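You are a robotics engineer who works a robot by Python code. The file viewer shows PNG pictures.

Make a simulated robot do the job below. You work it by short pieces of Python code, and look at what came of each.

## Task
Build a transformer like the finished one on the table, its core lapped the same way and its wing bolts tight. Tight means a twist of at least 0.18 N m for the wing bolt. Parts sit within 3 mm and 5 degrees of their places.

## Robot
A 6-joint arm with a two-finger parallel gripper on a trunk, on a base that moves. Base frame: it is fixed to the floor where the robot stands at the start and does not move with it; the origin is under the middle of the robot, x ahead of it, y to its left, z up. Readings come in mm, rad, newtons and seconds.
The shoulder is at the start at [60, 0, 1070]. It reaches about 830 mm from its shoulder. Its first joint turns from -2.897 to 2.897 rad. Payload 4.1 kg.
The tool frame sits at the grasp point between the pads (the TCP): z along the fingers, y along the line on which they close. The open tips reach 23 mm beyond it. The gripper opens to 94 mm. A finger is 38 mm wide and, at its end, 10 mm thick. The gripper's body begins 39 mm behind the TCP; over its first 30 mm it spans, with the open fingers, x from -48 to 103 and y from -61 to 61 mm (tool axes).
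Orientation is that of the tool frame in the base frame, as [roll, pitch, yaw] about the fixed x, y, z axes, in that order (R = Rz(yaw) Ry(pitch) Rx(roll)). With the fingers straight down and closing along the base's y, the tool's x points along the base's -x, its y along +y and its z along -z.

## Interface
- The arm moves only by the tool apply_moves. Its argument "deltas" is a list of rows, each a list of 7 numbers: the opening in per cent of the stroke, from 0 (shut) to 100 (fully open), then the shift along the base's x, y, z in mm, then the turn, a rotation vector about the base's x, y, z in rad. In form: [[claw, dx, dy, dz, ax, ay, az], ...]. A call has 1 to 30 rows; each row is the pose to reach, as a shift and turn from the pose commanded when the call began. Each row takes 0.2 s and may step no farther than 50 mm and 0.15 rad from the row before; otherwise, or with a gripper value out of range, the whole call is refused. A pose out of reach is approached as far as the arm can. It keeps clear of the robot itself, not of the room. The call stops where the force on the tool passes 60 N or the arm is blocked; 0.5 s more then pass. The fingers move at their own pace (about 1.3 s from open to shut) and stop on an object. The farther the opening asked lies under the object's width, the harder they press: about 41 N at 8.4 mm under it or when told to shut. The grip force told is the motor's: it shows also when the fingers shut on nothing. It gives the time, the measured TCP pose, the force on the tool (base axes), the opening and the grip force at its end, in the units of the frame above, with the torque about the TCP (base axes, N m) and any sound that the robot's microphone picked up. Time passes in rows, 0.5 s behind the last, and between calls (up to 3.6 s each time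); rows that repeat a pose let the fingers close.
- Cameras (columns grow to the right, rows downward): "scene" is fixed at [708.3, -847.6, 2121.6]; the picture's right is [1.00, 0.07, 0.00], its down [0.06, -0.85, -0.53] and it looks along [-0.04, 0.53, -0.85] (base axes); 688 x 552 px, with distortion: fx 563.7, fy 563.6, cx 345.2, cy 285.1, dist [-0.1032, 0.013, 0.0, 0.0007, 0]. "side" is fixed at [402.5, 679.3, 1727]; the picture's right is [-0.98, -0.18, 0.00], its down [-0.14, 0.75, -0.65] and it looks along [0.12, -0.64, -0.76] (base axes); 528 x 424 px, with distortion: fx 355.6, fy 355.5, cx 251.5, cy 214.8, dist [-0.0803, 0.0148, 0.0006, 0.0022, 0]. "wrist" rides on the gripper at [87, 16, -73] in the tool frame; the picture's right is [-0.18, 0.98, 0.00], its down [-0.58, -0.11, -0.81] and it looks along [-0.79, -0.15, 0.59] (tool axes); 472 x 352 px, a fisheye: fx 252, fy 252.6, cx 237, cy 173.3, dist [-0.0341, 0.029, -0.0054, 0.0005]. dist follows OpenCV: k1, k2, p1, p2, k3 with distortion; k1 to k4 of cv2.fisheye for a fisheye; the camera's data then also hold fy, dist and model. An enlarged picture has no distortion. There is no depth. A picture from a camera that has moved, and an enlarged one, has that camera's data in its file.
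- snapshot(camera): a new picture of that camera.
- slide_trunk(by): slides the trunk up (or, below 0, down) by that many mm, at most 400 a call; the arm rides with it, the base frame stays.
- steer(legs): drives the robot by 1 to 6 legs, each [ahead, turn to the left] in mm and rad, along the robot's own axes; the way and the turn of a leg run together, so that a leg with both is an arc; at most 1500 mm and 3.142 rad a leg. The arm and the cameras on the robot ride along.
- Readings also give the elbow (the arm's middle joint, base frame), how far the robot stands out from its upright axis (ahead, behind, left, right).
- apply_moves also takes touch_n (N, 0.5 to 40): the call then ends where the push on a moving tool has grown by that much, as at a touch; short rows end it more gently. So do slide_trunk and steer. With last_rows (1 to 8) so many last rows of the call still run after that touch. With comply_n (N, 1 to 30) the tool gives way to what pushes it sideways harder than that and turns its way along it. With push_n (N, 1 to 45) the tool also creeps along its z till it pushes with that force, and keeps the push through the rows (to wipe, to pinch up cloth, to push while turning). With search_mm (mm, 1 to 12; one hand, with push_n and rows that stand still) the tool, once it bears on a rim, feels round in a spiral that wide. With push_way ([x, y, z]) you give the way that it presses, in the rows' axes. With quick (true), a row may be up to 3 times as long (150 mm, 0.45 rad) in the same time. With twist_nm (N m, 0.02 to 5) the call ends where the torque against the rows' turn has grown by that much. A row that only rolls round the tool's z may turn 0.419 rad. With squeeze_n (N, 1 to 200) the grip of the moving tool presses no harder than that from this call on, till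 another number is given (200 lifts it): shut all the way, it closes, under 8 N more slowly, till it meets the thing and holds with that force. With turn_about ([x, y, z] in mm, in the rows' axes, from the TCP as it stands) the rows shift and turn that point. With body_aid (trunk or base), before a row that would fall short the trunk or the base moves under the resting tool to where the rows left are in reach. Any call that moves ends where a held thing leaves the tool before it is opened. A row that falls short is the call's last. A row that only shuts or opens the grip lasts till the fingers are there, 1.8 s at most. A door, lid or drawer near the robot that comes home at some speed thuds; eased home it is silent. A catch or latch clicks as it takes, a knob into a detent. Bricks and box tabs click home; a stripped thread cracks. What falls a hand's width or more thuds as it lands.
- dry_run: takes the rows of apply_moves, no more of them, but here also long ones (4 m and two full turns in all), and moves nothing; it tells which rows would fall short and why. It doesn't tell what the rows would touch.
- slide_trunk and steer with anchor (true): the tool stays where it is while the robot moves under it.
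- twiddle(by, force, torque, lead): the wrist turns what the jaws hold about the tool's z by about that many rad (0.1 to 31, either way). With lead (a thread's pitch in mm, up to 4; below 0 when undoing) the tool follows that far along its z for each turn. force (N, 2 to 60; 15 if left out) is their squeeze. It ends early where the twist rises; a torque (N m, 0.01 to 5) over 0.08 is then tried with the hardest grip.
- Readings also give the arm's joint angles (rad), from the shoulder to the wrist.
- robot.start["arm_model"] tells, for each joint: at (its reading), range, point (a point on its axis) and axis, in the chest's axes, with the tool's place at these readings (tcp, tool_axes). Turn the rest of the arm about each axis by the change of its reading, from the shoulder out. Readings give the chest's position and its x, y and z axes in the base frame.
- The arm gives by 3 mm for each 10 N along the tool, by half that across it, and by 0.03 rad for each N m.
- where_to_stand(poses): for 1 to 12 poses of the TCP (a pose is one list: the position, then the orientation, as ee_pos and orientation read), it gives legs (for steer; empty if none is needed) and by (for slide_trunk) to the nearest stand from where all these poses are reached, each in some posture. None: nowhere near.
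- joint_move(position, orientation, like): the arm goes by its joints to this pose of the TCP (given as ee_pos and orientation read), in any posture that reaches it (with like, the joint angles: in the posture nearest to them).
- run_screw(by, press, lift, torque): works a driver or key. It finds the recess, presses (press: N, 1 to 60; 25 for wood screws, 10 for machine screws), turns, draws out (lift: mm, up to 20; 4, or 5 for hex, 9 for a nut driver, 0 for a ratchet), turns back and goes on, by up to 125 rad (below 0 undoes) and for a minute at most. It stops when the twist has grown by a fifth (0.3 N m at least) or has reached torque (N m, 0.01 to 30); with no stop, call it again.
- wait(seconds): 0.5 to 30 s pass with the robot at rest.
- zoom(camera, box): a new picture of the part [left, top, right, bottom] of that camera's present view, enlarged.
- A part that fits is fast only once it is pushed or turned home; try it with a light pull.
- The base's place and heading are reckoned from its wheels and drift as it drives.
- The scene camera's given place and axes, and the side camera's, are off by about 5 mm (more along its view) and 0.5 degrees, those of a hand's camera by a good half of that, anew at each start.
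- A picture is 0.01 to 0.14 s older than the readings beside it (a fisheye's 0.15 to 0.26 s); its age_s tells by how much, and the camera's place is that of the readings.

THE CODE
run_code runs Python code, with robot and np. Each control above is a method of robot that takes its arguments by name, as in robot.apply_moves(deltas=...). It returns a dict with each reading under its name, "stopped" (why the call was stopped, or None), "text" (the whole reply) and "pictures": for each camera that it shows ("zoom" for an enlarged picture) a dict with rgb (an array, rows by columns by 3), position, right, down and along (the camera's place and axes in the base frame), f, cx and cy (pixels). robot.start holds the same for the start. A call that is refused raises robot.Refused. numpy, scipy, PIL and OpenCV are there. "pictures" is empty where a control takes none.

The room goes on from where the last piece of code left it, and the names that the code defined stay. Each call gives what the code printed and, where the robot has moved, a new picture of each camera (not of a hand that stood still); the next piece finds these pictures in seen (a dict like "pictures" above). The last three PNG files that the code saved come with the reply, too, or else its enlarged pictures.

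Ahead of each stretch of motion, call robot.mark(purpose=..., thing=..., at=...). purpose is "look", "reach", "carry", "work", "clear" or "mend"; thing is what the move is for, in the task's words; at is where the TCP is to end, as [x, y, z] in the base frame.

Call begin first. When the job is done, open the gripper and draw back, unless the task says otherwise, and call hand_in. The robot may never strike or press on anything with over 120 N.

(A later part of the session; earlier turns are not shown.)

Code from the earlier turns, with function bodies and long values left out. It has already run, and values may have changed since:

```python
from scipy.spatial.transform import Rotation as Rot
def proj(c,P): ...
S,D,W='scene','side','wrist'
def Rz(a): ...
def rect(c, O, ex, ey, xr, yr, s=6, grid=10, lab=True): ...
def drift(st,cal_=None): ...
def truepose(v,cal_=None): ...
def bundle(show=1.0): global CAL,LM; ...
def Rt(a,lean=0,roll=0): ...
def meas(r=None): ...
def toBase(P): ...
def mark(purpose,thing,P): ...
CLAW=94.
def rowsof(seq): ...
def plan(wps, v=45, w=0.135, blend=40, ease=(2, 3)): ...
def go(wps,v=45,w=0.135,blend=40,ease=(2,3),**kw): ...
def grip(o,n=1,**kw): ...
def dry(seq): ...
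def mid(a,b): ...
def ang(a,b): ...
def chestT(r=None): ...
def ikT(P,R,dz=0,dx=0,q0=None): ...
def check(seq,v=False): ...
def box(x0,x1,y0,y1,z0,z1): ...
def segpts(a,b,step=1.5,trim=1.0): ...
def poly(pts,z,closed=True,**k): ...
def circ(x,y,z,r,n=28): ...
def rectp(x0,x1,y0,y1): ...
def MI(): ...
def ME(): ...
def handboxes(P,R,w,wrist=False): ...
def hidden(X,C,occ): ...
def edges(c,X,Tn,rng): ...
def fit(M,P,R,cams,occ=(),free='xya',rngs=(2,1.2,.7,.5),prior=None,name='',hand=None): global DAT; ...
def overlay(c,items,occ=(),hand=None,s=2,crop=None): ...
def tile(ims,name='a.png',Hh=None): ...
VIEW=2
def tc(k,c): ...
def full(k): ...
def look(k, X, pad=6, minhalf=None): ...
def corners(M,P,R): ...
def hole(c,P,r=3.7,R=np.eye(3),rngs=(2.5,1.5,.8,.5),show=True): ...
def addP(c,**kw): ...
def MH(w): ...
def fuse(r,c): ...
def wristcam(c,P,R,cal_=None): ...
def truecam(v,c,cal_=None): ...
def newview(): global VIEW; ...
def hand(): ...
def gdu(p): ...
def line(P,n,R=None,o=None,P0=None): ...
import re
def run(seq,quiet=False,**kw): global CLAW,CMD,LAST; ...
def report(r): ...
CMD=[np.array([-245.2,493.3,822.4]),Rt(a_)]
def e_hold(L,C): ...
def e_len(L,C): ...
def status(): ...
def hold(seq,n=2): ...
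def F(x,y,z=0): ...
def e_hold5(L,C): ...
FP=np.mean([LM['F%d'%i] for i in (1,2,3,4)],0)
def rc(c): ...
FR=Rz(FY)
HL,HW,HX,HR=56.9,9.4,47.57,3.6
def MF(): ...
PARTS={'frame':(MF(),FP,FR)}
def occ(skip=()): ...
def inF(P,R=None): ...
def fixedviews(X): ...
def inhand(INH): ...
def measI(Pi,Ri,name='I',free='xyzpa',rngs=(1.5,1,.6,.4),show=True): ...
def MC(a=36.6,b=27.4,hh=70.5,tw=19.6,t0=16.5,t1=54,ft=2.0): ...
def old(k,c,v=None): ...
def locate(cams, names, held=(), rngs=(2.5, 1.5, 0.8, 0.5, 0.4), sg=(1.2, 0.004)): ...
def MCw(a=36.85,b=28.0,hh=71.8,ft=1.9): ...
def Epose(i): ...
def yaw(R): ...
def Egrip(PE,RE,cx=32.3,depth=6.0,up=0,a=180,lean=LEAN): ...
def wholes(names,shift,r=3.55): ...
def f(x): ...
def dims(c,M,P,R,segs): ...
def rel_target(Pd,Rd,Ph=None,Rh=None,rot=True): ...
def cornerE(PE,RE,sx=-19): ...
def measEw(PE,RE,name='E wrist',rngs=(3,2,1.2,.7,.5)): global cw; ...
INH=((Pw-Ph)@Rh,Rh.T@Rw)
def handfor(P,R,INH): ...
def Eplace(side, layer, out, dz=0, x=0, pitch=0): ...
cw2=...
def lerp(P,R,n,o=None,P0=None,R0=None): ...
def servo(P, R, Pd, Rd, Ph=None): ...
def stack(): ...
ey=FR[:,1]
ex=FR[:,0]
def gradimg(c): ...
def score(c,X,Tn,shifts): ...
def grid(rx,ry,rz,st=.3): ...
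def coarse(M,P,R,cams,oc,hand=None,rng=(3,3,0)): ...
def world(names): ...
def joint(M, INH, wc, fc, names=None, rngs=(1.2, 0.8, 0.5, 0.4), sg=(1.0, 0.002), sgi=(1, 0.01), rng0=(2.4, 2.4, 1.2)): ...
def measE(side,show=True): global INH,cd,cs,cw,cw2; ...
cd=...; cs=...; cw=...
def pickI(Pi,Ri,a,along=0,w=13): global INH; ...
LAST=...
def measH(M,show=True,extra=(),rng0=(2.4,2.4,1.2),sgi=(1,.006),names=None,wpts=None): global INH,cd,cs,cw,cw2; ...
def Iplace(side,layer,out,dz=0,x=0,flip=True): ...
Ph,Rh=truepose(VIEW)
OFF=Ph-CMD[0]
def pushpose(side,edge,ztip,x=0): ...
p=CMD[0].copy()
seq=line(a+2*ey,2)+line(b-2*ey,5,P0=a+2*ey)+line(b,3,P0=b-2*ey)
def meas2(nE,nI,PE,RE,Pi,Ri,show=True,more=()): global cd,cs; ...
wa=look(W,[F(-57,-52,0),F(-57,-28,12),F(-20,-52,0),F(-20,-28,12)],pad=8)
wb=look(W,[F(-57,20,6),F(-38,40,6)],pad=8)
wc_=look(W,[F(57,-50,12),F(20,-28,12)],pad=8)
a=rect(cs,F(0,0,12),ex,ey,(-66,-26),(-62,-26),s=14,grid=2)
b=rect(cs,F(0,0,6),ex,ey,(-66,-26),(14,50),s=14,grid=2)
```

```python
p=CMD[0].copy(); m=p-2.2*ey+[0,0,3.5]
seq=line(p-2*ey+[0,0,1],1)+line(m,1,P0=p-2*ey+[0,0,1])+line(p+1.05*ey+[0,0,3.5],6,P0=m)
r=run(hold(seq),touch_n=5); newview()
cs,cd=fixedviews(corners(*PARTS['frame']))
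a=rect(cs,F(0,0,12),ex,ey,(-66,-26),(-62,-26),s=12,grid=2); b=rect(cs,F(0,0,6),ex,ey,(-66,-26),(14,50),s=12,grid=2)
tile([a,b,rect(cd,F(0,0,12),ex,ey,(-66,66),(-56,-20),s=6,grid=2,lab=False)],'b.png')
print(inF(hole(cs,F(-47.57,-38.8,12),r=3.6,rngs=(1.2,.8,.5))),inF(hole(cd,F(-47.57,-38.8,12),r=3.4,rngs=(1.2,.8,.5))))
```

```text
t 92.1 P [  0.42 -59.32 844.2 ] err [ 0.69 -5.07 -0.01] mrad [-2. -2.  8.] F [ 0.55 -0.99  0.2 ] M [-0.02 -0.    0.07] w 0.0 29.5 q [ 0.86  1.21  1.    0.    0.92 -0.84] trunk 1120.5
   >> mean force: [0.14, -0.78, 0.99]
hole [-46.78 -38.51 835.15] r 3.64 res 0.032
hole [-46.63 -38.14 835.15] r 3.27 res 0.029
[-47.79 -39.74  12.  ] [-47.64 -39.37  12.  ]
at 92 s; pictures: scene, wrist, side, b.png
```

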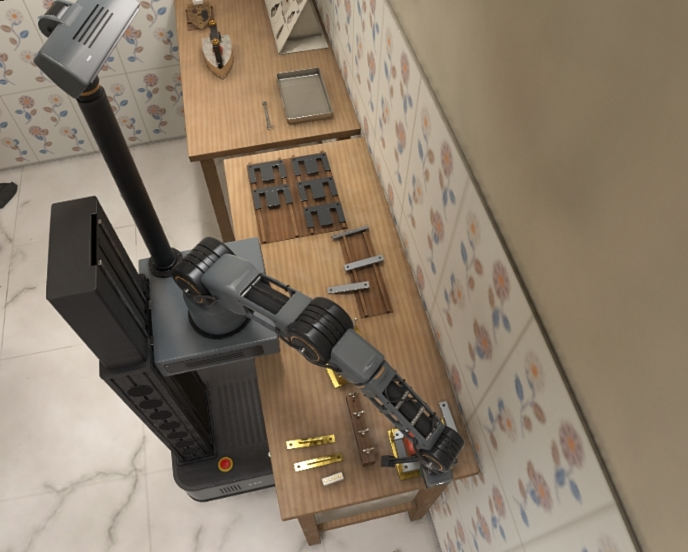

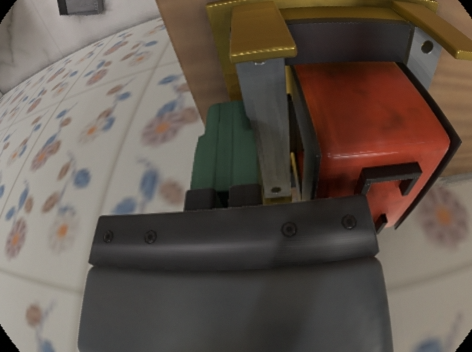

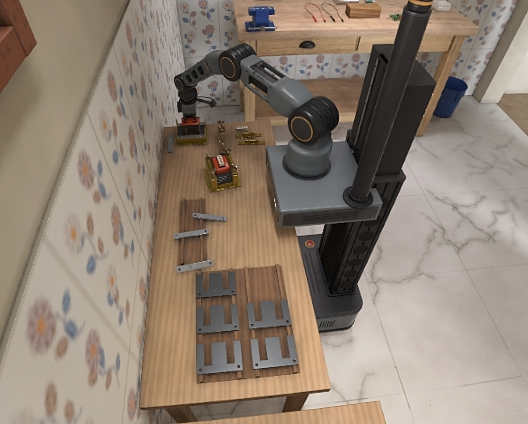

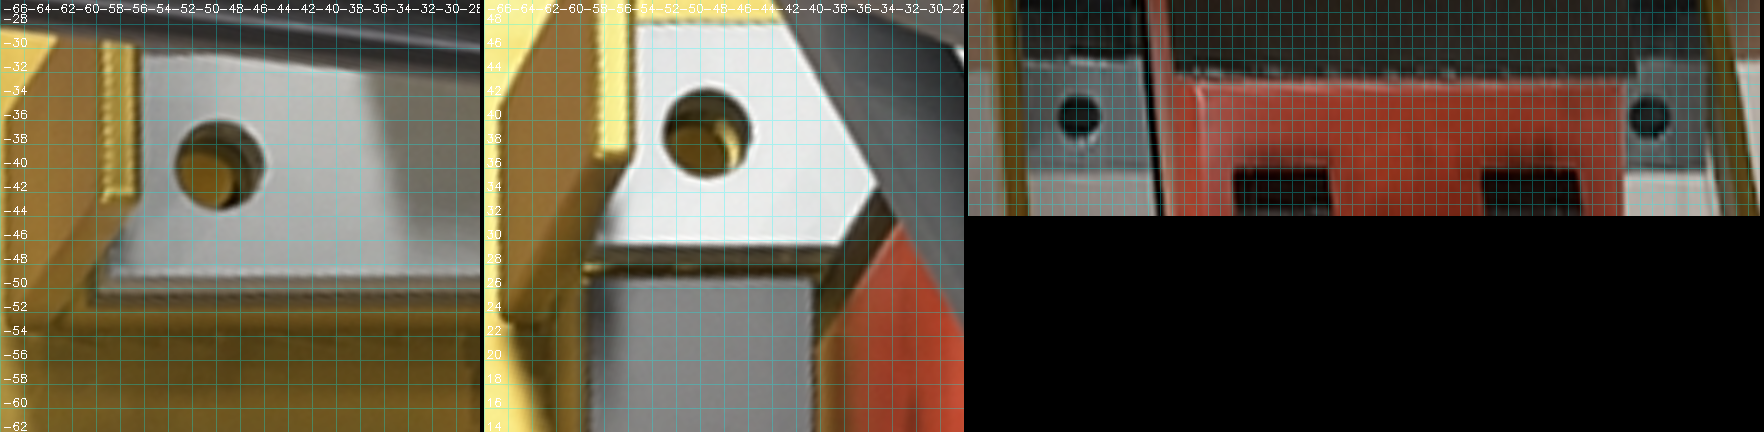

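```python
CMD[0]=CMD[0]-2*ey
OFFR=np.array([0.,-2.8,0.8])
def run(seq,quiet=False,**kw):
    global CMD,CLAW,LAST,OFFR
    for i in range(0,len(seq),30):
        s=seq[i:i+30]; r=robot.apply_moves(deltas=rowsof(s),**kw); LAST=r; P,R=meas(r)
        if r['stopped']:
            m=re.search(r'row (\d+)',r['stopped'])
            if m and "on the row's line" in r['stopped']:
                j=int(m.group(1))-1; k=j
                while k>0 and np.linalg.norm(s[k][0]-s[k-1][0])<1e-6: k-=1
                a=CMD[0] if k==0 else s[k-1][0]; b=s[k][0]; d=b-a; d=d/max(np.linalg.norm(d),1e-9)
                CMD=[b+d*min(0,(P-OFFR-b)@d),s[j][1].copy()]; CLAW=s[j][2]
            else: CMD=[P-OFFR,R]; CLAW=s[-1][2]
            report(r); print('STOPPED, cmd',CMD[0]); return r
        far=np.linalg.norm(s[-1][0]-CMD[0])>120
        CMD=[s[-1][0].copy(),s[-1][1].copy()]; CLAW=s[-1][2]
        OFFR=P-CMD[0] if far else 0.6*OFFR+0.4*(P-CMD[0])
    if not quiet: report(r)
    return r
r=run(hold(line(CMD[0]+1.5*ey,4)),touch_n=5); newview()
def seeside(side,layer,s=11):
    global cs,cd
    cs,cd=fixedviews(corners(*PARTS['frame'])); z=6*layer
    out=[]
    for c,x in ((cs,-HX),(cd,-HX),(cd,HX),(cs,HX)):
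        P=F(x,side*38.6,z)
        if hidden((P+np.array([[0,0,.1],[2,2,.1],[-2,-2,.1]])),c['position'],occ(['E1','E2','E3','E4','E5','E6','I1','I2','I3','I4','I5','I6'])+handboxes(*hand())[:1]).sum()<2: print(c['k'],inF(hole(c,P,r=3.5,rngs=(1.8,1.2,.8,.5),show=False)))
    tile([rect(cs,F(0,0,z),ex,ey,(-66,-26),sorted((side*22,side*58)),s=s,grid=2),rect(cs,F(0,0,z-6),ex,ey,(-66,-26),sorted((-side*14,-side*50)),s=s,grid=2),rect(cd,F(0,0,z),ex,ey,(-66,66),sorted((side*22,side*58)),s=5,grid=2,lab=False)],'b.png')
seeside(-1,2)
```

```text
t 93.5 P [  1.02 -57.21 845.2 ] err [ 1.3  -2.46  0.99] mrad [-2. -2.  8.] F [-0.37 -1.66  0.3 ] M [0.   0.04 0.  ] w 0.0 29.3 q [ 0.86  1.21  1.01  0.    0.92 -0.83] trunk 1120.5
   >> mean force: [-0.19, -1.39, 0.49]
side [-47.52 -38.    12.  ]
side [ 47.63 -38.11  12.  ]
at 94 s; pictures: scene, wrist, side, b.png
```

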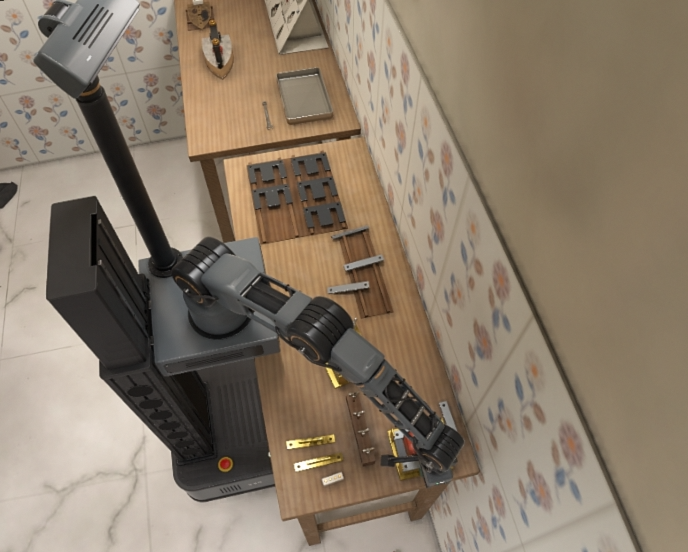

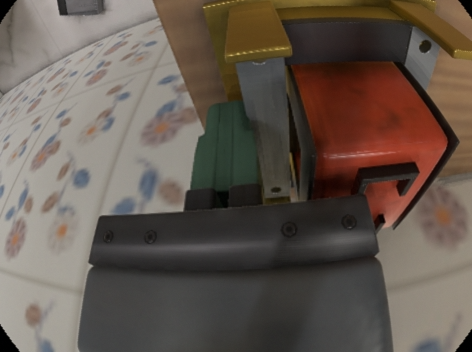

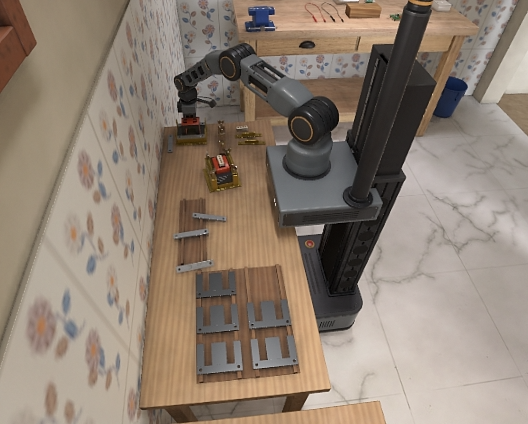

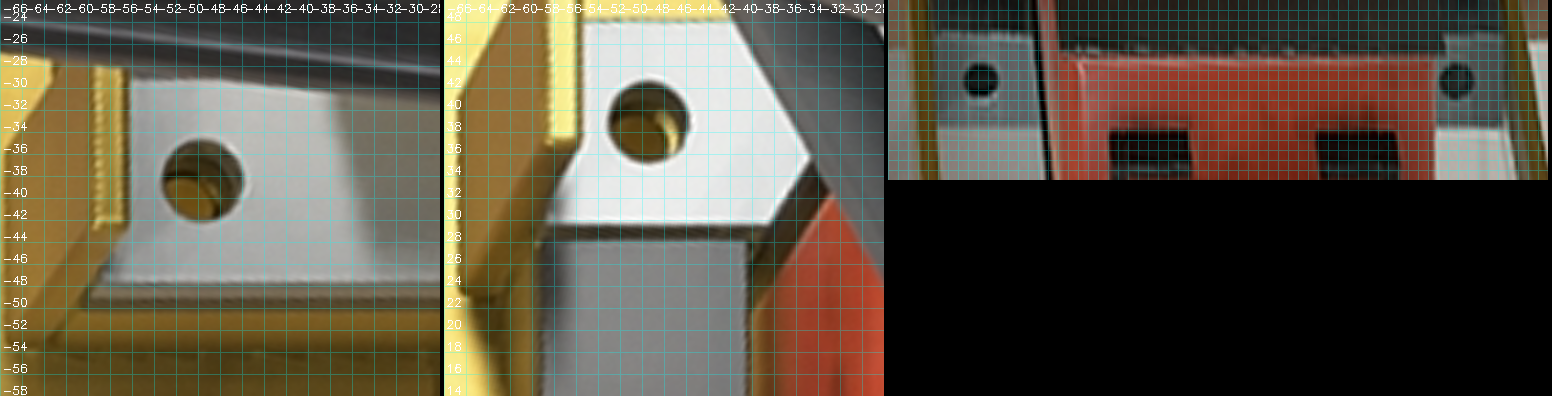

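```python
def rebase():
    # let the commanded pose be reckoned where the hand really stands
    global OFFR
    CMD[0]=CMD[0]+OFFR; OFFR=np.zeros(3)
PARTS['E1']=(ME(),*Eplace(-1,1,0.2,dz=-.1)); PARTS['I2']=(MI(),*Iplace(-1,2,0.05))
def findE(i,rng=(3,3,1.2)):
    global cw
    PE,RE=Epose(i); cw=look(W,corners(ME(),PE,RE)); P=coarse(ME(),PE,RE,[cw],[],hand(),rng=rng)
    return fit(ME(),P,RE,[cw],free='xyza',rngs=(1,.7,.5,.4),hand=hand(),name='E wrist')
def downE(i,cx,depth,lean,a=180):
    sx=-19 if lean>0 else 19
    Pw,Rw=findE(i); gP,gR=rel_target(*Egrip(Pw,Rw,cx,depth,lean=lean,a=a)); gR=Rz(yaw(gR)-yaw(CMD[1]))@CMD[1]; print(cornerE(Pw,Rw,sx)[0],gP-CMD[0])
    m=gP+[0,0,8]
    r=run(hold(lerp(m,gR,2,o=28)+lerp(gP,gR,4,P0=m,R0=gR,o=28)),touch_n=3); newview()
    Pw,Rw=findE(i); print('corner',*cornerE(Pw,Rw,sx)); return Pw,Rw
def checkstack(names,s=1.5):
    global cs,cd
    cs,cd=fixedviews(corners(*PARTS['frame'])); cams=[cs,cd]
    for n in names:
        M,P,R=PARTS[n]; P,R=fit(M,P,R,cams,occ([n]),free='xya',rngs=(1,.7,.5,.4),hand=hand(),name=n); PARTS[n]=(M,P,R); print('   in frame',*inF(P,R))
    return overlay(cs,[PARTS[n] for n in names],occ(),hand(),s=s,crop=30)
rebase(); CMD[0][1]+=1.0
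PE,RE=Epose(1); gP,gR=Egrip(PE,RE,-22.9,5.8,lean=23); pre=gP+[0,0,16]
mark('clear','E sheet',CMD[0]+[0,-8,70])
seq=hold(plan([(CMD[0]-6*ey+[0,0,8],None,0),(CMD[0]-8*ey+[0,0,75],None,5),([-30,90,985],None,25),([-200,780,965],gR,32),(pre+[0,-5,35],None,None),(pre,None,None)],blend=[4,25,70,80,25]))
if check(seq):
    run(seq[:4],quiet=True) if False else None
    mark('reach','E sheet',gP); r=run(seq); newview()
    im=checkstack(['frame','coil','I2','E1','I1'])
    Pw,Rw=downE(1,-22.9,5.8,23)
    tile([im,overlay(cw,[(ME(),Pw,Rw)],hand=hand(),s=1.3)])
```

```text
rows 31 wrist dist 321..626 ik err 0.0 margins [1.66 0.74 0.23 2.45 0.8  1.97] max dq [0.14 0.15 0.22 0.05 0.08 0.11] end [-1.2   1.31  0.    0.8   0.4   1.2   1.03]
t 100.2 P [-249.45  967.48  858.  ] err [-0.78  0.51  0.38] mrad [ 2. -7.  7.] F [0.85 0.07 0.  ] M [0.03 0.03 0.02] w 31.0 0.0 q [-1.2   1.31  0.81  0.4   1.2   1.03] trunk 1120.5
   >> mean force: [-0.16, -0.19, 0.57]
frame P [  1.74   0.65 823.15] rpy [ 0.    0.   -0.76] n [371, 313] med 0.89
   in frame [0.17 0.11 0.  ] [0.   0.   0.07]
coil P [  1.07   0.98 877.45] rpy [ 0.    0.   -0.48] n [241, 261] med 0.87
   in frame [-0.52  0.43 54.29] [0.   0.   0.35]
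I2 P [  0.97 -37.67 835.15] rpy [  0.     0.   179.28] n [217, 111] med 0.35
   in frame [ -0.05 -38.21  12.  ] [   0.     0.  -179.9]
E1 P [  1.07 -37.71 829.08] rpy [  0.     0.   179.36] n [208, 192] med 0.68
   in frame [  0.04 -38.25   5.93] [   0.      0.   -179.81]
I1 P [  2.33  39.24 829.04] rpy [ 0.    0.   -1.09] n [150, 228] med 0.69
   in frame [ 0.2  38.71  5.89] [ 0.    0.   -0.26]
E wrist P [-217.63  964.77  818.34] rpy [0.   0.   0.13] n [186] med 0.4
[-22.74   3.12  11.43] [  0.03  -2.99 -17.17]
t 102.1 P [-250.81  965.27  840.4 ] err [-2.17  1.28 -0.05] mrad [ 1. -7.  6.] F [-0.33  0.3  -0.1 ] M [-0.02 -0.01  0.01] w 28.0 0.1 q [-1.2   1.33  0.82  0.4   1.16  1.02] trunk 1120.5
   >> mean force: [0.27, -0.23, -0.26]
E wrist P [-217.74  965.61  817.9 ] rpy [ 0.    0.   -0.01] n [147] med 0.39
corner [-23.86  -0.64  -5.39] [ 179.8   -22.57 -179.95]
at 102 s; pictures: scene, wrist, side, a.png
```

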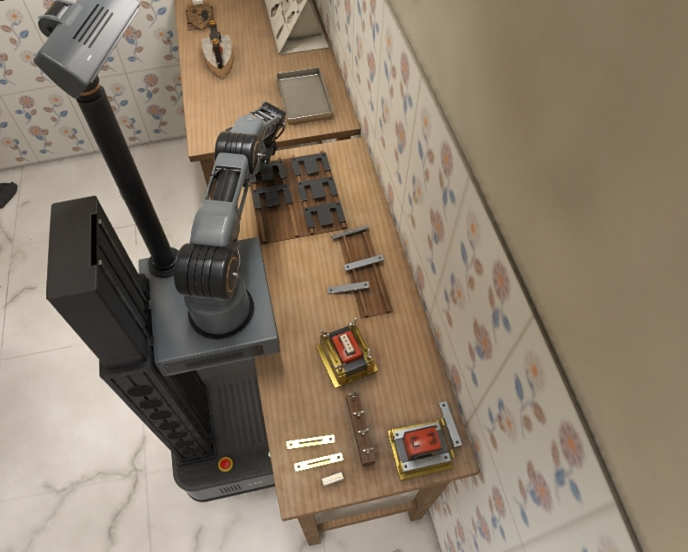

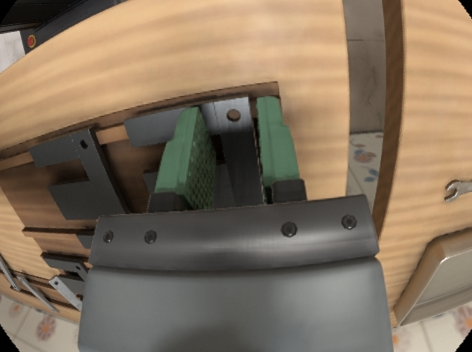

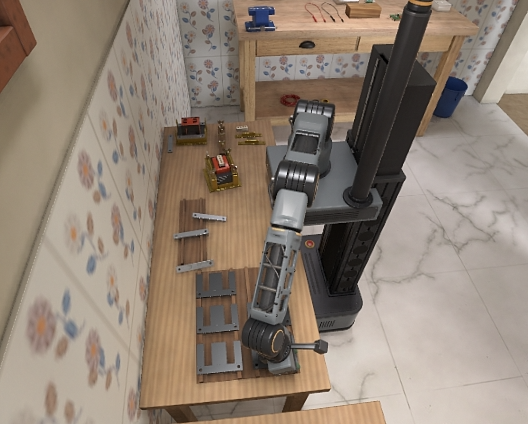

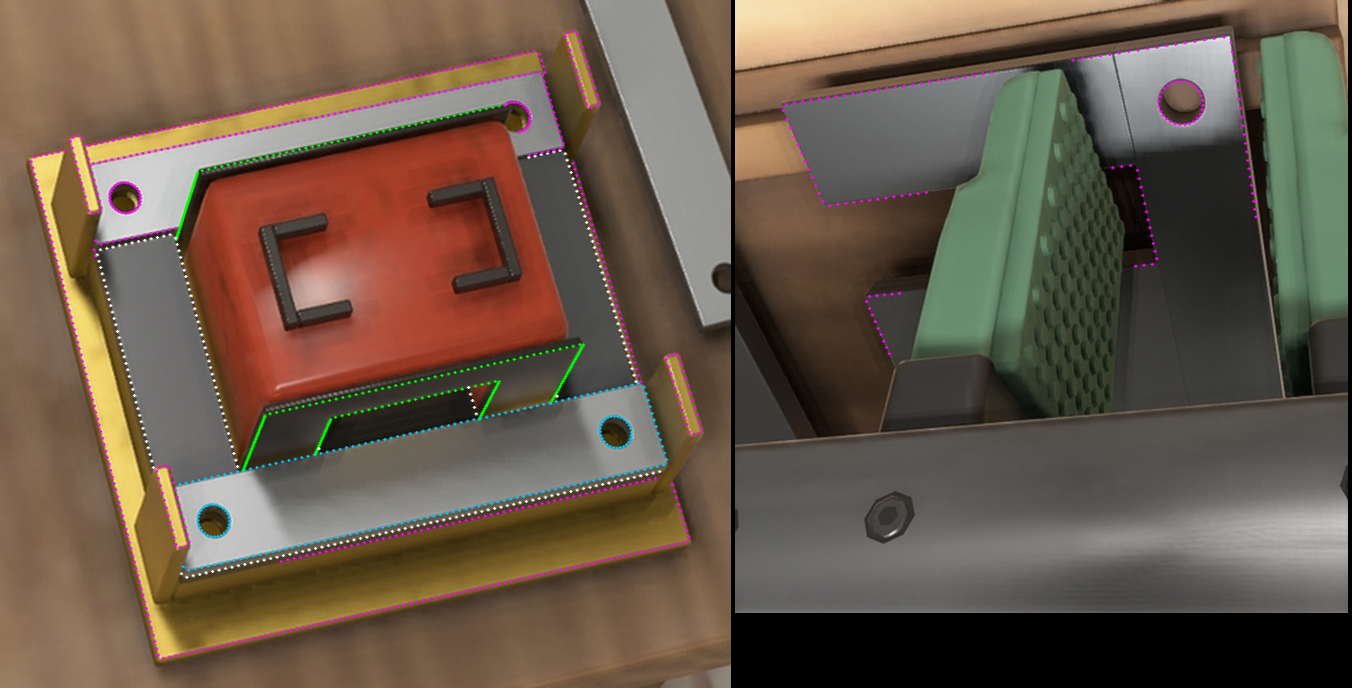

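```python
PARTS['frame']=(MF(),FP,FR)
def gripE(Pw,Rw,cx,depth,sx=-19):
    global INH
    c,_=cornerE(Pw,Rw,sx); d=Rw@(np.array([cx,0,-depth])-c)
    if np.abs(d).max()>0.35: run(line(CMD[0]+d,1),quiet=True)
    else: d=d*0
    grip(0); Ph,Rh=truepose(VIEW); Ph=Ph+d; INH=((Pw-Ph)@Rh,Rh.T@Rw@Rot.from_euler('x',0.4,degrees=True).as_matrix())
gripE(Pw,Rw,-23.0,5.9)
rebase()
def feed(side,tP,tR,d=3.5,n=4): return line(tP-side*d*ey,n,R=tR,P0=tP)
tP,tR=handfor(*Eplace(1,2,83.5,dz=2.8),INH); print(tP)
seq=plan([(CMD[0]+[0,0,20],None,None),(CMD[0]+[10,-25,75],None,None),([-130,560,975],None,None),([-35,190,975],tR,None),(tP+[0,3,60],None,None),(tP,None,None)],blend=[10,30,100,45,30],ease=(3,4))
seq=hold(seq+feed(1,tP,tR))
if check(seq):
    mark('carry','E sheet',handfor(*Eplace(1,2,19),INH)[0]); r=run(seq); newview()
    PE,RE=measH(ME(),extra=['coil'],sgi=(.7,.008),wpts=[F(-62,20,0),F(-62,75,0),F(0,75,10),F(0,20,50)])
    print('tips under',*[inF(PE+RE@[x,-66.7,-6]) for x in (-57,0,57)])
```

```text
t 103.5 P [-248.46  963.66  840.9 ] err [-0.69 -0.97  0.96] mrad [-1. -7.  6.] F [0.08 0.29 0.3 ] M [-0.07  0.03 -0.01] w 18.5 40.8 q [-1.2   1.34  0.81  0.4   1.17  1.02] trunk 1120.5
   >> mean force: [0.17, -0.31, 0.2]
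[-28.38 122.85 860.64]
rows 32 wrist dist 367..623 ik err 0.0 margins [1.66 0.75 0.39 2.45 0.83 1.98] max dq [0.12 0.14 0.21 0.06 0.06 0.08] end [ 0.57  0.97  0.    1.51 -0.24  1.01 -0.38]
t 110.3 P [-28.9 120.1 861. ] err [-0.47  0.74  0.36] mrad [ 4. -1. 10.] F [ 0.01  0.41 -2.1 ] M [ 0.12  0.11 -0.02] w 18.6 41.0 q [ 0.56  0.96  1.52 -0.24  1.01 -0.39] trunk 1120.5
   >> mean force: [-0.12, 0.04, -3.28]
hand-cmd [1.16 0.95 0.  ] [ 4. -1. 10.] corr [ 1.33  0.34 -0.51] [ 0. -1.  1.] inhand [-0.43 -0.23  0.37] [2. 2. 4.] n [137, 144, 95, 323, 237, 203] med 0.44
   in frame [  0.83 119.75  15.3 ] [0.07 0.02 0.41] INH [-37.51   0.1    8.49]
tips under [-55.69  52.65   9.24] [ 1.31 53.06  9.22] [58.31 53.46  9.2 ]
at 110 s; pictures: scene, wrist, side, a.png
```

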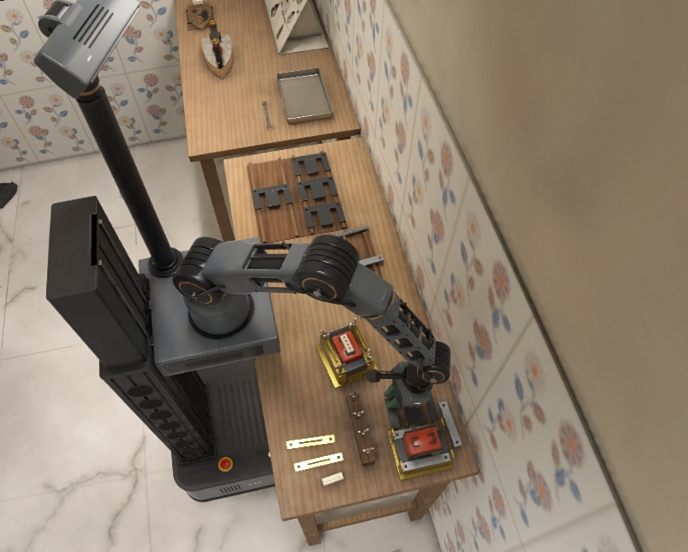

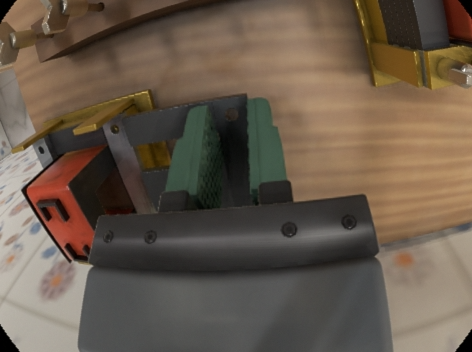

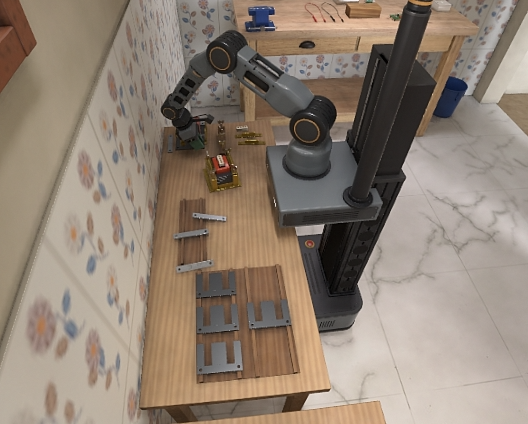

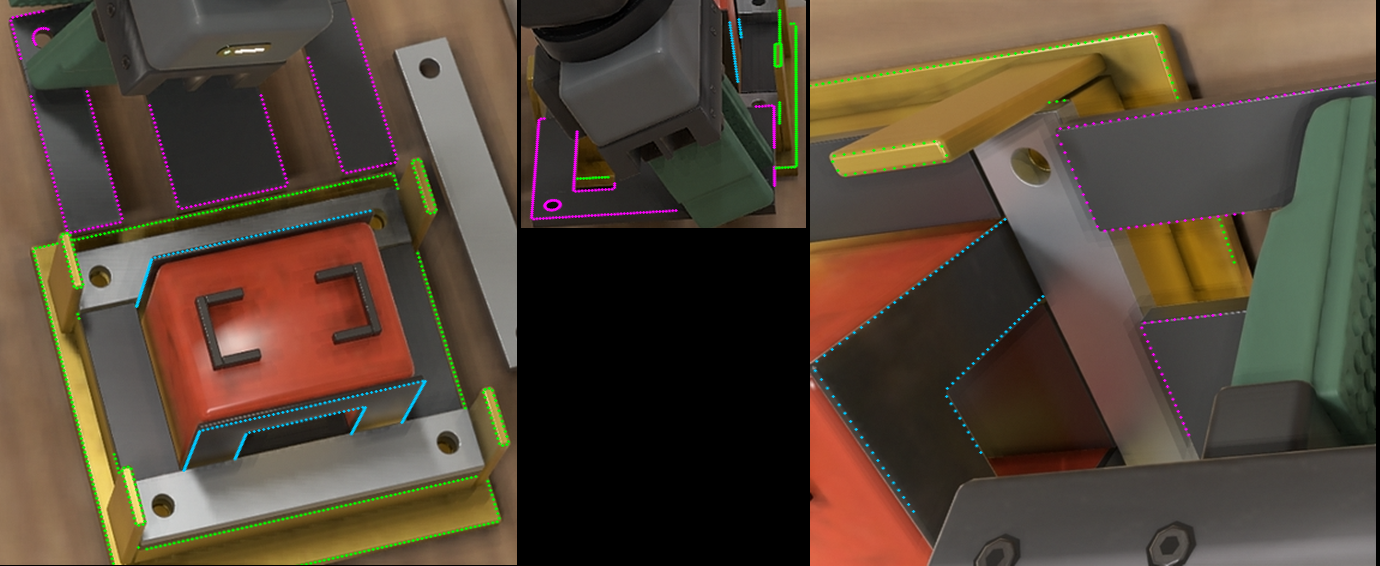

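```python
def tips(PE,RE): return np.array([inF(PE+RE@[x,-66.7,-6]) for x in (-57,0,57)])
def stepE(side,layer,out,dz,xt,PE,RE,fine=4,yaw0=0.1,level=0.0,speed=5,touch=3,tail=2):
    # feed the held E along the frame; the sideways correction is done in the first few mm
    Pd,Rd=Eplace(side,layer,out,dz=dz,x=xt); Rd=Rz(yaw0)@Rd
    Ry=Rz(((yaw(Rd)-yaw(RE))+180)%360-180)@RE
    Rd=Rot.from_rotvec(level*Rot.from_matrix(Rd@Ry.T).as_rotvec()).as_matrix()@Ry
    tP,tR=servo(PE,RE,Pd,Rd); d=(tP-CMD[0]); L=abs(d@ey); u=-side*ey; print('move',inF(FP+d))
    f=min(fine,L); m=tP-u*(L-f); seq=lerp(m,tR,max(2,int(np.ceil(f/1.0))))
    if L-f>tail+1: seq+=lerp(tP-u*tail,tR,int(np.ceil((L-f-tail)/speed)),P0=m,R0=tR)+lerp(tP,tR,3,P0=tP-u*tail,R0=tR)
    elif L>f: seq+=lerp(tP,tR,3,P0=m,R0=tR)
    r=run(hold(seq),touch_n=touch); newview(); return r
def lookE(side,show=False):
    PE,RE=measH(ME(),extra=['coil'],sgi=(.5,.004),wpts=[F(-62,side*10,0),F(-62,side*75,0),F(0 if side>0 else 62,side*75,10),F(0 if side>0 else 62,side*10,50)],show=show)
    print('tips under',*tips(PE,RE)); return PE,RE
r=stepE(1,2,77.6,2.2,-0.4,PE,RE); PE,RE=lookE(1)
t=tips(PE,RE)
if not r['stopped'] and abs(t[1,0]+0.3)<0.55 and t[:,2].min()>7:
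    r=stepE(1,2,19.5,2.2,-0.4,PE,RE,fine=5); PE,RE=lookE(1,True)
else: lookE(1,True)
```

```text
move [-1.23 -3.68 -1.04]
t 111.7 P [-29.29 116.16 860.9 ] err [0.42 0.46 1.29] mrad [ 3. -7.  7.] F [-0.32 -0.01 -2.8 ] M [0.08 0.08 0.01] w 18.6 41.0 q [ 0.57  0.96  1.52 -0.24  1.   -0.39] trunk 1120.5
   >> mean force: [-0.25, -0.38, -2.84]
hand-cmd [ 1.33  0.58 -0.72] [ 4. -8.  8.] corr [ 0.98 -0.4  -1.53] [ 1. -1.  1.] inhand [-0.15 -0.56  0.03] [-4. -2. -2.] n [132, 165, 94, 317, 227, 197] med 0.51
   in frame [  0.05 114.88  13.35] [ 0.31 -0.43 -0.03] INH [-37.77  -0.46   8.8 ]
tips under [-56.93  48.24   6.55] [ 0.06 48.22  6.99] [57.06 48.19  7.42]
hand-cmd [ 1.32  0.7  -0.64] [ 3. -8.  8.] corr [ 0.96 -0.28 -1.44] [ 0. -1.  1.] inhand [-0.   -0.41 -0.02] [-2. -0. -1.] n [131, 161, 94, 322, 225, 195] med 0.48
   in frame [  0.04 114.89  13.45] [ 0.45 -0.42  0.  ] INH [-37.77  -0.57   8.78]
tips under [-56.91  48.23   6.51] [ 0.09 48.24  6.93] [57.09 48.24  7.35]
at 112 s; pictures: scene, wrist, side, a.png
```

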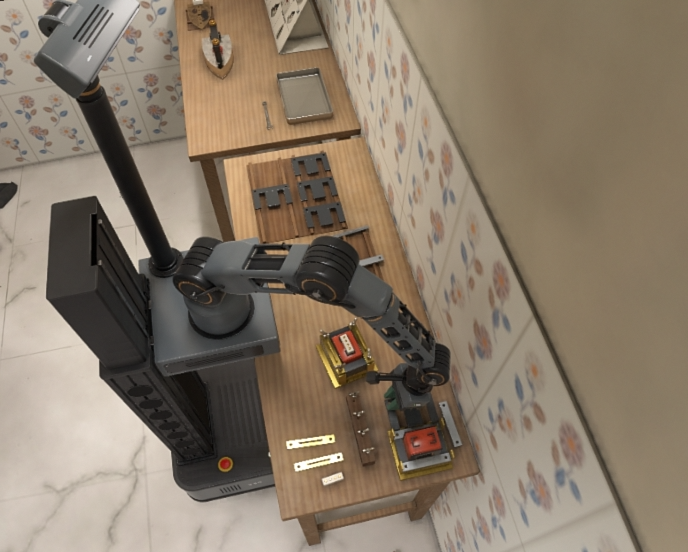

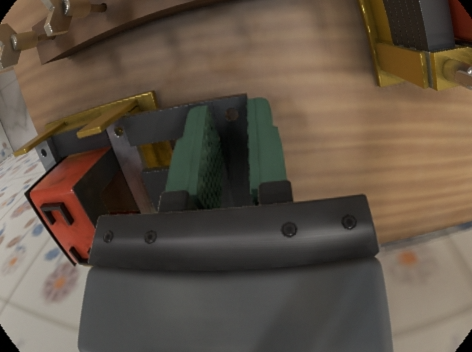

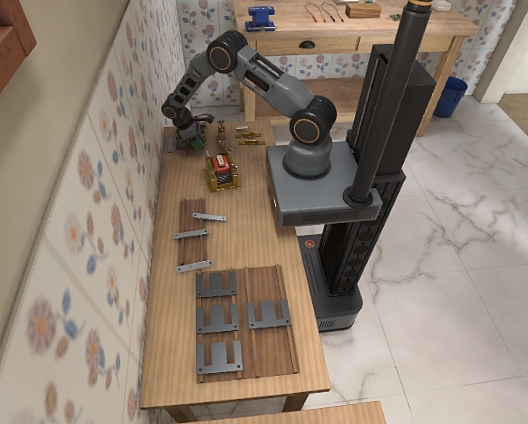

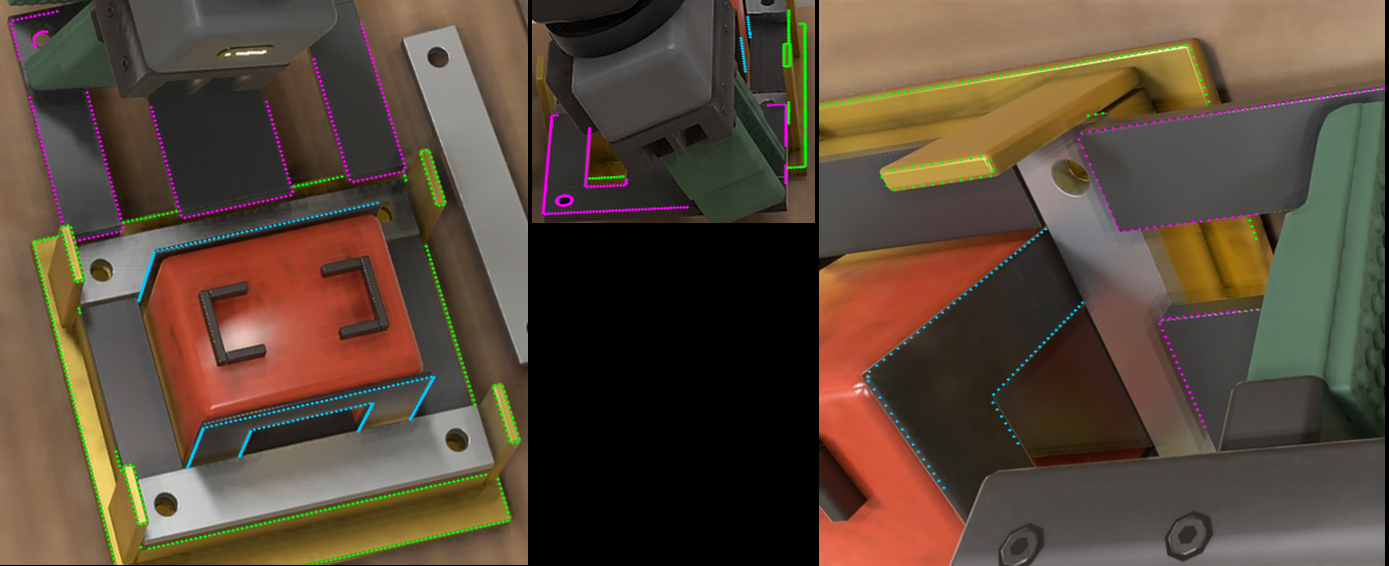

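```python
p=CMD[0].copy(); m=p+[0,0,1.3]-0.3*ex-0.2*ey; e=m-(114.9-38.3-19.5)*ey-0.15*ex
seq=line(m,1)+line(m-4*ey,3,P0=m)+line(m-18*ey,3,P0=m-4*ey)+line(m-24*ey,3,P0=m-18*ey)+line(e+2*ey,6,P0=m-24*ey)+line(e,3,P0=e+2*ey)
r=run(hold(seq),touch_n=3); newview(); PE,RE=lookE(1,True)
```

```text
t 113.9 P [-30.91 101.75 861.4 ] err [-0.68  0.58  0.49] mrad [ 3. -7.  7.] F [ 0.29 -0.08 -3.  ] M [ 0.07  0.1  -0.01] w 18.6 40.9 q [ 0.6   0.98  1.48 -0.24  1.02 -0.41] trunk 1120.5
   >> stopped in row 9: the force on the tool changed by as much as was asked; the commanded pose now lies on the row's line, as far along as the tool got
STOPPED, cmd [-30.22 101.17 860.91]
hand-cmd [ 1.25 -0.2   0.01] [ 3. -7.  7.] corr [ 1.35 -0.64 -0.72] [-0.  0.  0.] inhand [-0.16  0.02  0.16] [3. 3. 3.] n [123, 146, 101, 228, 188, 190] med 0.53
   in frame [ -0.54 100.04  16.07] [ 0.17 -0.25 -0.14] INH [-37.31   0.04   8.22]
tips under [-57.67  33.49   9.63] [-0.67 33.36  9.88] [56.33 33.22 10.13]
at 114 s; pictures: scene, wrist, side, a.png
```

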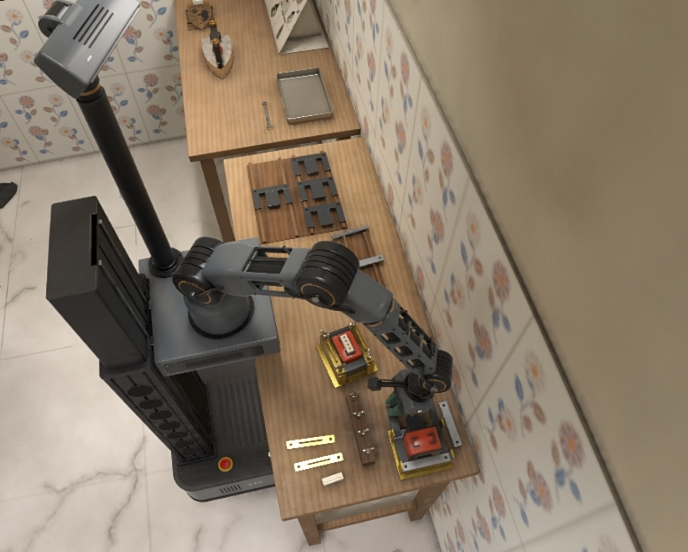

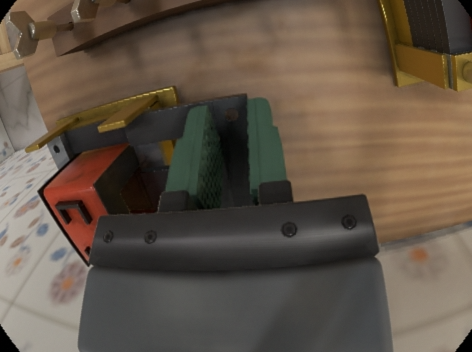

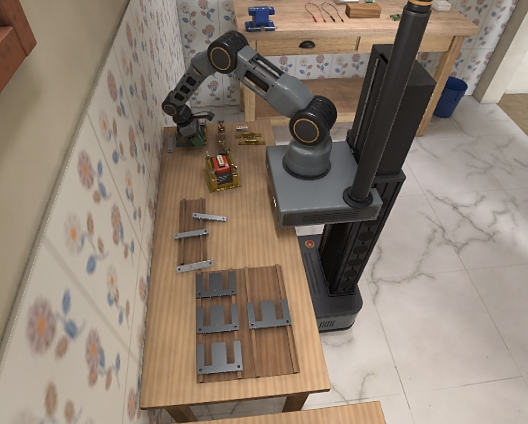

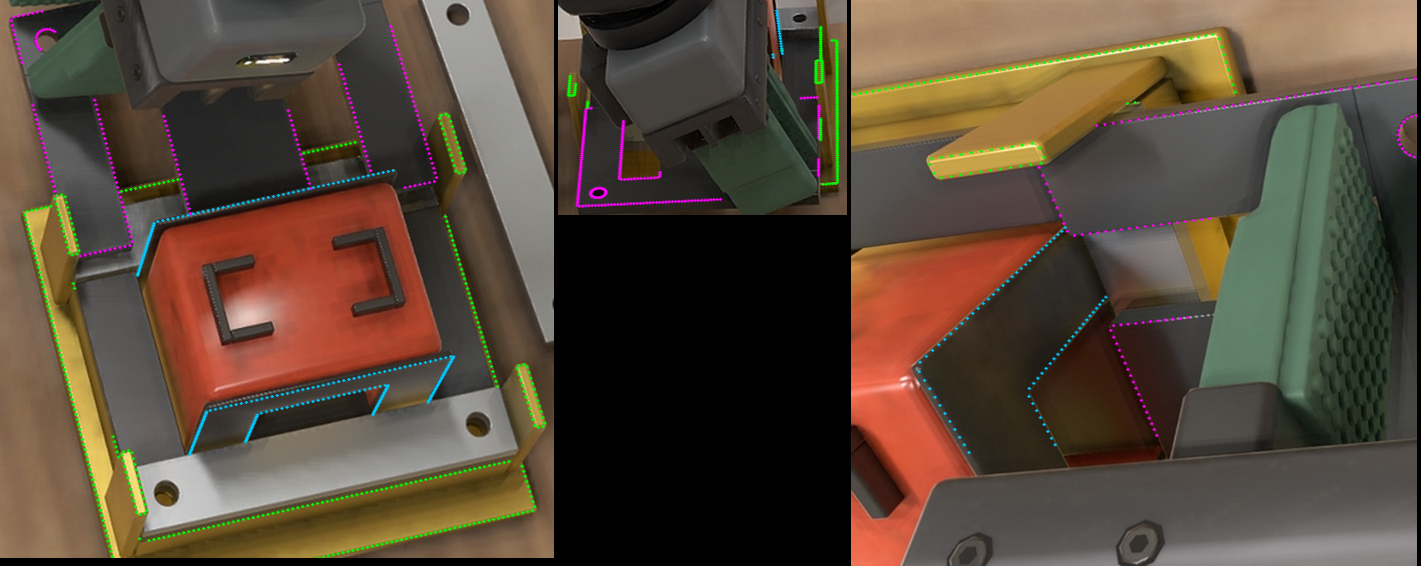

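```python
c1=look(S,[F(0,0,30)]); Pc,Rc=PARTS['coil'][1:]
a=rect(c1,F(0,-27.2,0),ex,[0,0,1],(-42,42),(5,62),s=9,grid=2,lab=False)
b=rect(c1,F(0,0,54.3),ex,ey,(-42,42),(-32,46),s=9,grid=2,lab=False)
c2=look(W,[F(-38,28,6),F(-19,28,38),F(-19,34,15),F(-38,34,15)],pad=6)
c=rect(c2,F(0,28.3,0),ex,[0,0,1],(-44,-8),(0,44),s=14,grid=2)
d=rect(c2,F(0,0,16),ex,ey,(-44,-8),(20,56),s=14,grid=2)
tile([a,b],'a.png'); tile([c,d],'b.png')
def edgeat(c,A,Bp,axis,rng=1.2):
    # place of the straight edge A-B (frame coordinates) along one frame axis
    e=segpts(F(*A),F(*Bp),step=.7,trim=0); q,n,sc,ok,g=edges(c,e[:,:3],e[:,3:],rng); v=FR[:,axis]
    J=((proj(c,e[:,:3]+v)-proj(c,e[:,:3]))*n).sum(1); o=((q-proj(c,e[:,:3]))*n).sum(1)/J
    return round(A[axis]+np.median(o[ok]),2),round(np.std(o[ok]),2)
print('scene mouth',edgeat(c1,(-20,-27.2,18),(-20,-27.2,34),0),edgeat(c1,(19.4,-27.2,18),(19.4,-27.2,34),0),'cheek',edgeat(c1,(-37.2,-27.2,18),(-37.2,-27.2,50),0),edgeat(c1,(36.5,-27.2,18),(36.5,-27.2,50),0),edgeat(c1,(-37.4,28.3,12),(-37.4,28.3,50),0))
print('wrist mouth',edgeat(c2,(-20.3,28.3,18),(-20.3,28.3,35),0),'cheek',edgeat(c2,(-37.4,28.3,18),(-37.4,28.3,40),0),'tongue',edgeat(c2,(-19.4,35,16),(-19.4,45,16),0),'leg',edgeat(c2,(-38.8,35,16),(-38.8,45,16),0))
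print('scene tongue',edgeat(c1,(-19.4,48,16),(-19.4,65,16),0,.8),edgeat(c1,(18.2,48,16),(18.2,65,16),0,.8),'legs',edgeat(c1,(-38.8,36,16),(-38.8,60,16),0,.8),edgeat(c1,(37.5,48,16),(37.5,65,16),0,.8))
```

```text
scene mouth (np.float64(-19.86), np.float64(0.03)) (np.float64(19.5), np.float64(0.05)) cheek (np.float64(-38.27), np.float64(0.17)) (np.float64(36.24), np.float64(0.11)) (np.float64(-37.24), np.float64(0.04))
wrist mouth (np.float64(-20.09), np.float64(0.14)) cheek (np.float64(-37.81), np.float64(0.02)) tongue (np.float64(-19.36), np.float64(0.25)) leg (np.float64(-38.85), np.float64(0.07))
scene tongue (np.float64(-19.62), np.float64(0.04)) (np.float64(18.47), np.float64(0.08)) legs (np.float64(-38.84), np.float64(0.16)) (np.float64(37.42), np.float64(0.05))
at 114 s; pictures: a.png, b.png
```

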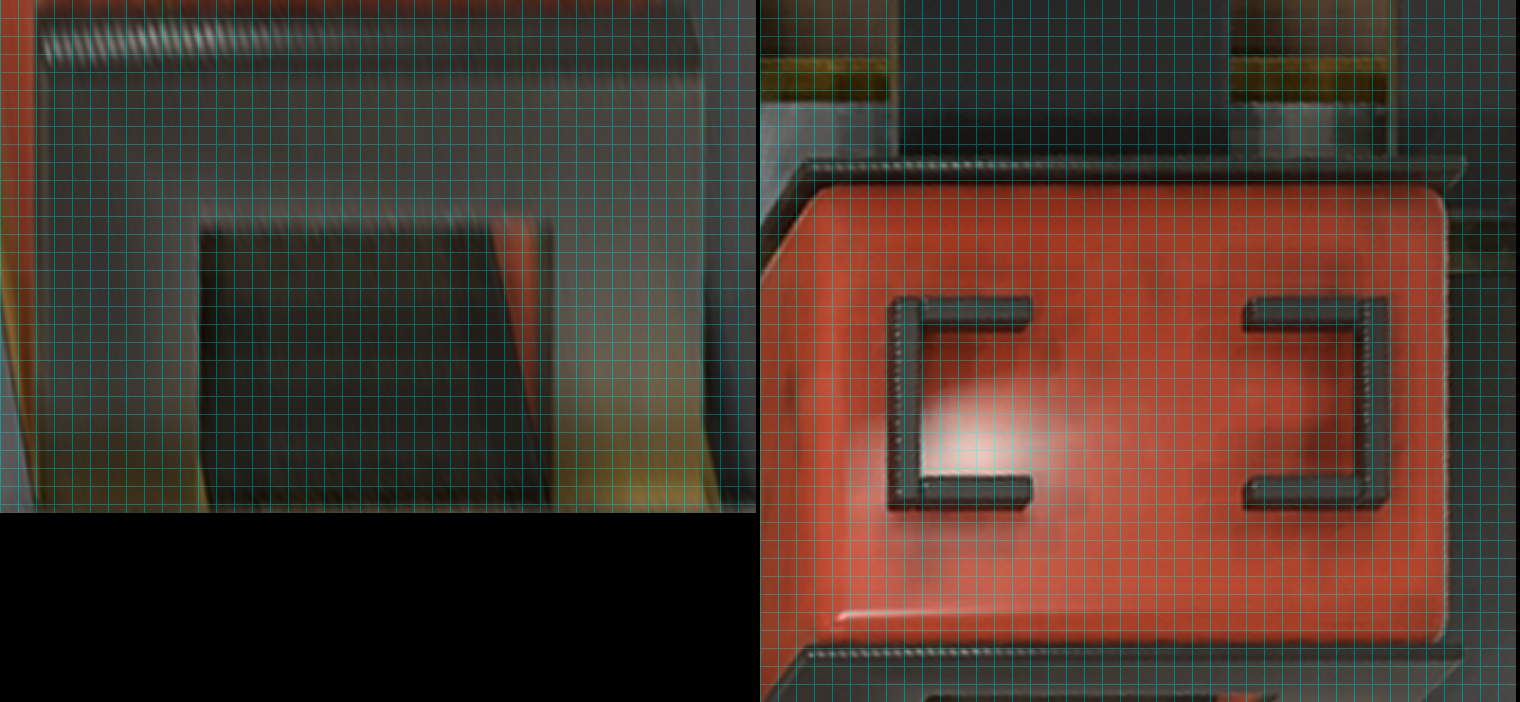

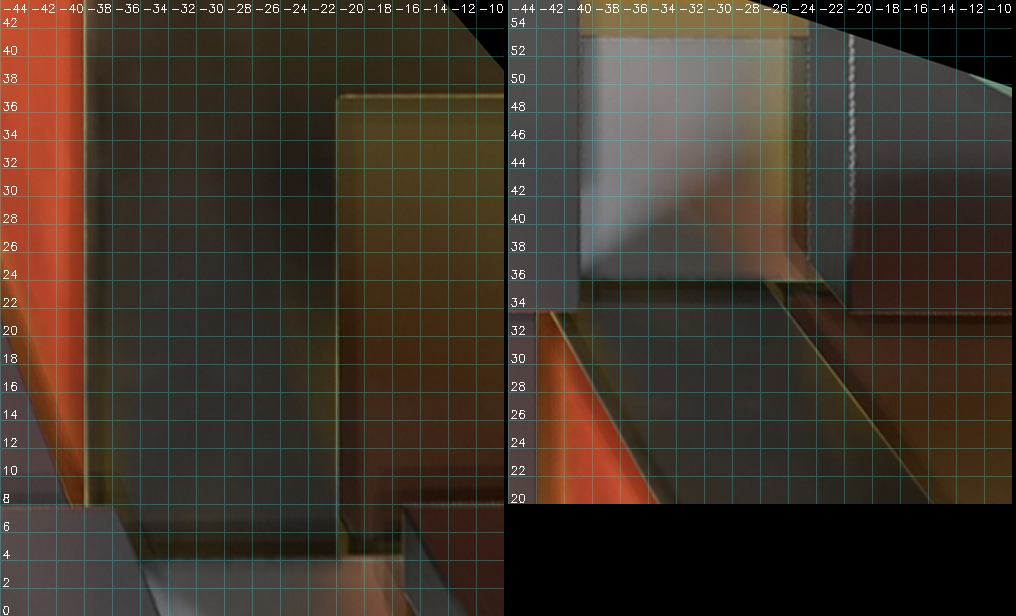

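```python
r=run(hold(line(CMD[0]-3.8*ey+[0,0,-1.0],5)),touch_n=2); newview(); PE,RE=lookE(1)
zt=inF(PE)[2]; c1=look(S,[F(0,0,30)]); c2=look(W,[F(-38,28,6),F(-19,28,38),F(-19,34,15),F(-38,34,15)],pad=6); x=inF(PE)[0]
print('wrist mouth',edgeat(c2,(-20.3,28.3,18),(-20.3,28.3,35),0),'tongue',edgeat(c2,(x-18.9,33,zt),(x-18.9,45,zt),0,.7),'leg',edgeat(c2,(x-38.1,33,zt),(x-38.1,45,zt),0,.7))
print('scene tongue',edgeat(c1,(x-18.9,48,zt),(x-18.9,62,zt),0,.8),edgeat(c1,(x+18.9,48,zt),(x+18.9,62,zt),0,.8),'legs',edgeat(c1,(x-38.1,36,zt),(x-38.1,60,zt),0,.8),edgeat(c1,(x+38.1,48,zt),(x+38.1,62,zt),0,.8))
tile([overlay(c2,[(ME(),PE,RE),PARTS['coil'],PARTS['I1'],PARTS['E1']],occ(),hand(),s=1.5)])
```

```text
t 115.5 P [-29.99  97.32 859.6 ] err [ 0.29 -0.04 -0.31] mrad [ 3. -7.  7.] F [ 0.88  0.16 -2.9 ] M [0.07 0.1  0.01] w 18.6 41.9 q [ 0.61  0.99  1.46 -0.24  1.03 -0.42] trunk 1120.5
   >> mean force: [0.17, -0.07, -2.97]
hand-cmd [ 1.61  0.07 -0.75] [ 3. -7.  7.] corr [ 1.35  0.08 -0.14] [ 0. -0.  1.] inhand [-0.03  0.03  0.09] [2. 1. 1.] n [124, 138, 109, 209, 179, 188] med 0.5
   in frame [-0.22 96.55 14.2 ] [ 0.09 -0.16 -0.15] INH [-37.34   0.07   8.31]
tips under [-57.37  30.01   7.94] [-0.37 29.86  8.1 ] [56.62 29.71  8.26]
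wrist mouth (np.float64(-20.05), np.float64(0.1)) tongue (np.float64(-19.03), np.float64(0.23)) leg (np.float64(-38.48), np.float64(0.05))
scene tongue (np.float64(-19.3), np.float64(0.04)) (np.float64(18.88), np.float64(0.08)) legs (np.float64(-38.48), np.float64(0.16)) (np.float64(37.77), np.float64(0.06))
at 116 s; pictures: scene, wrist, side, a.png
```

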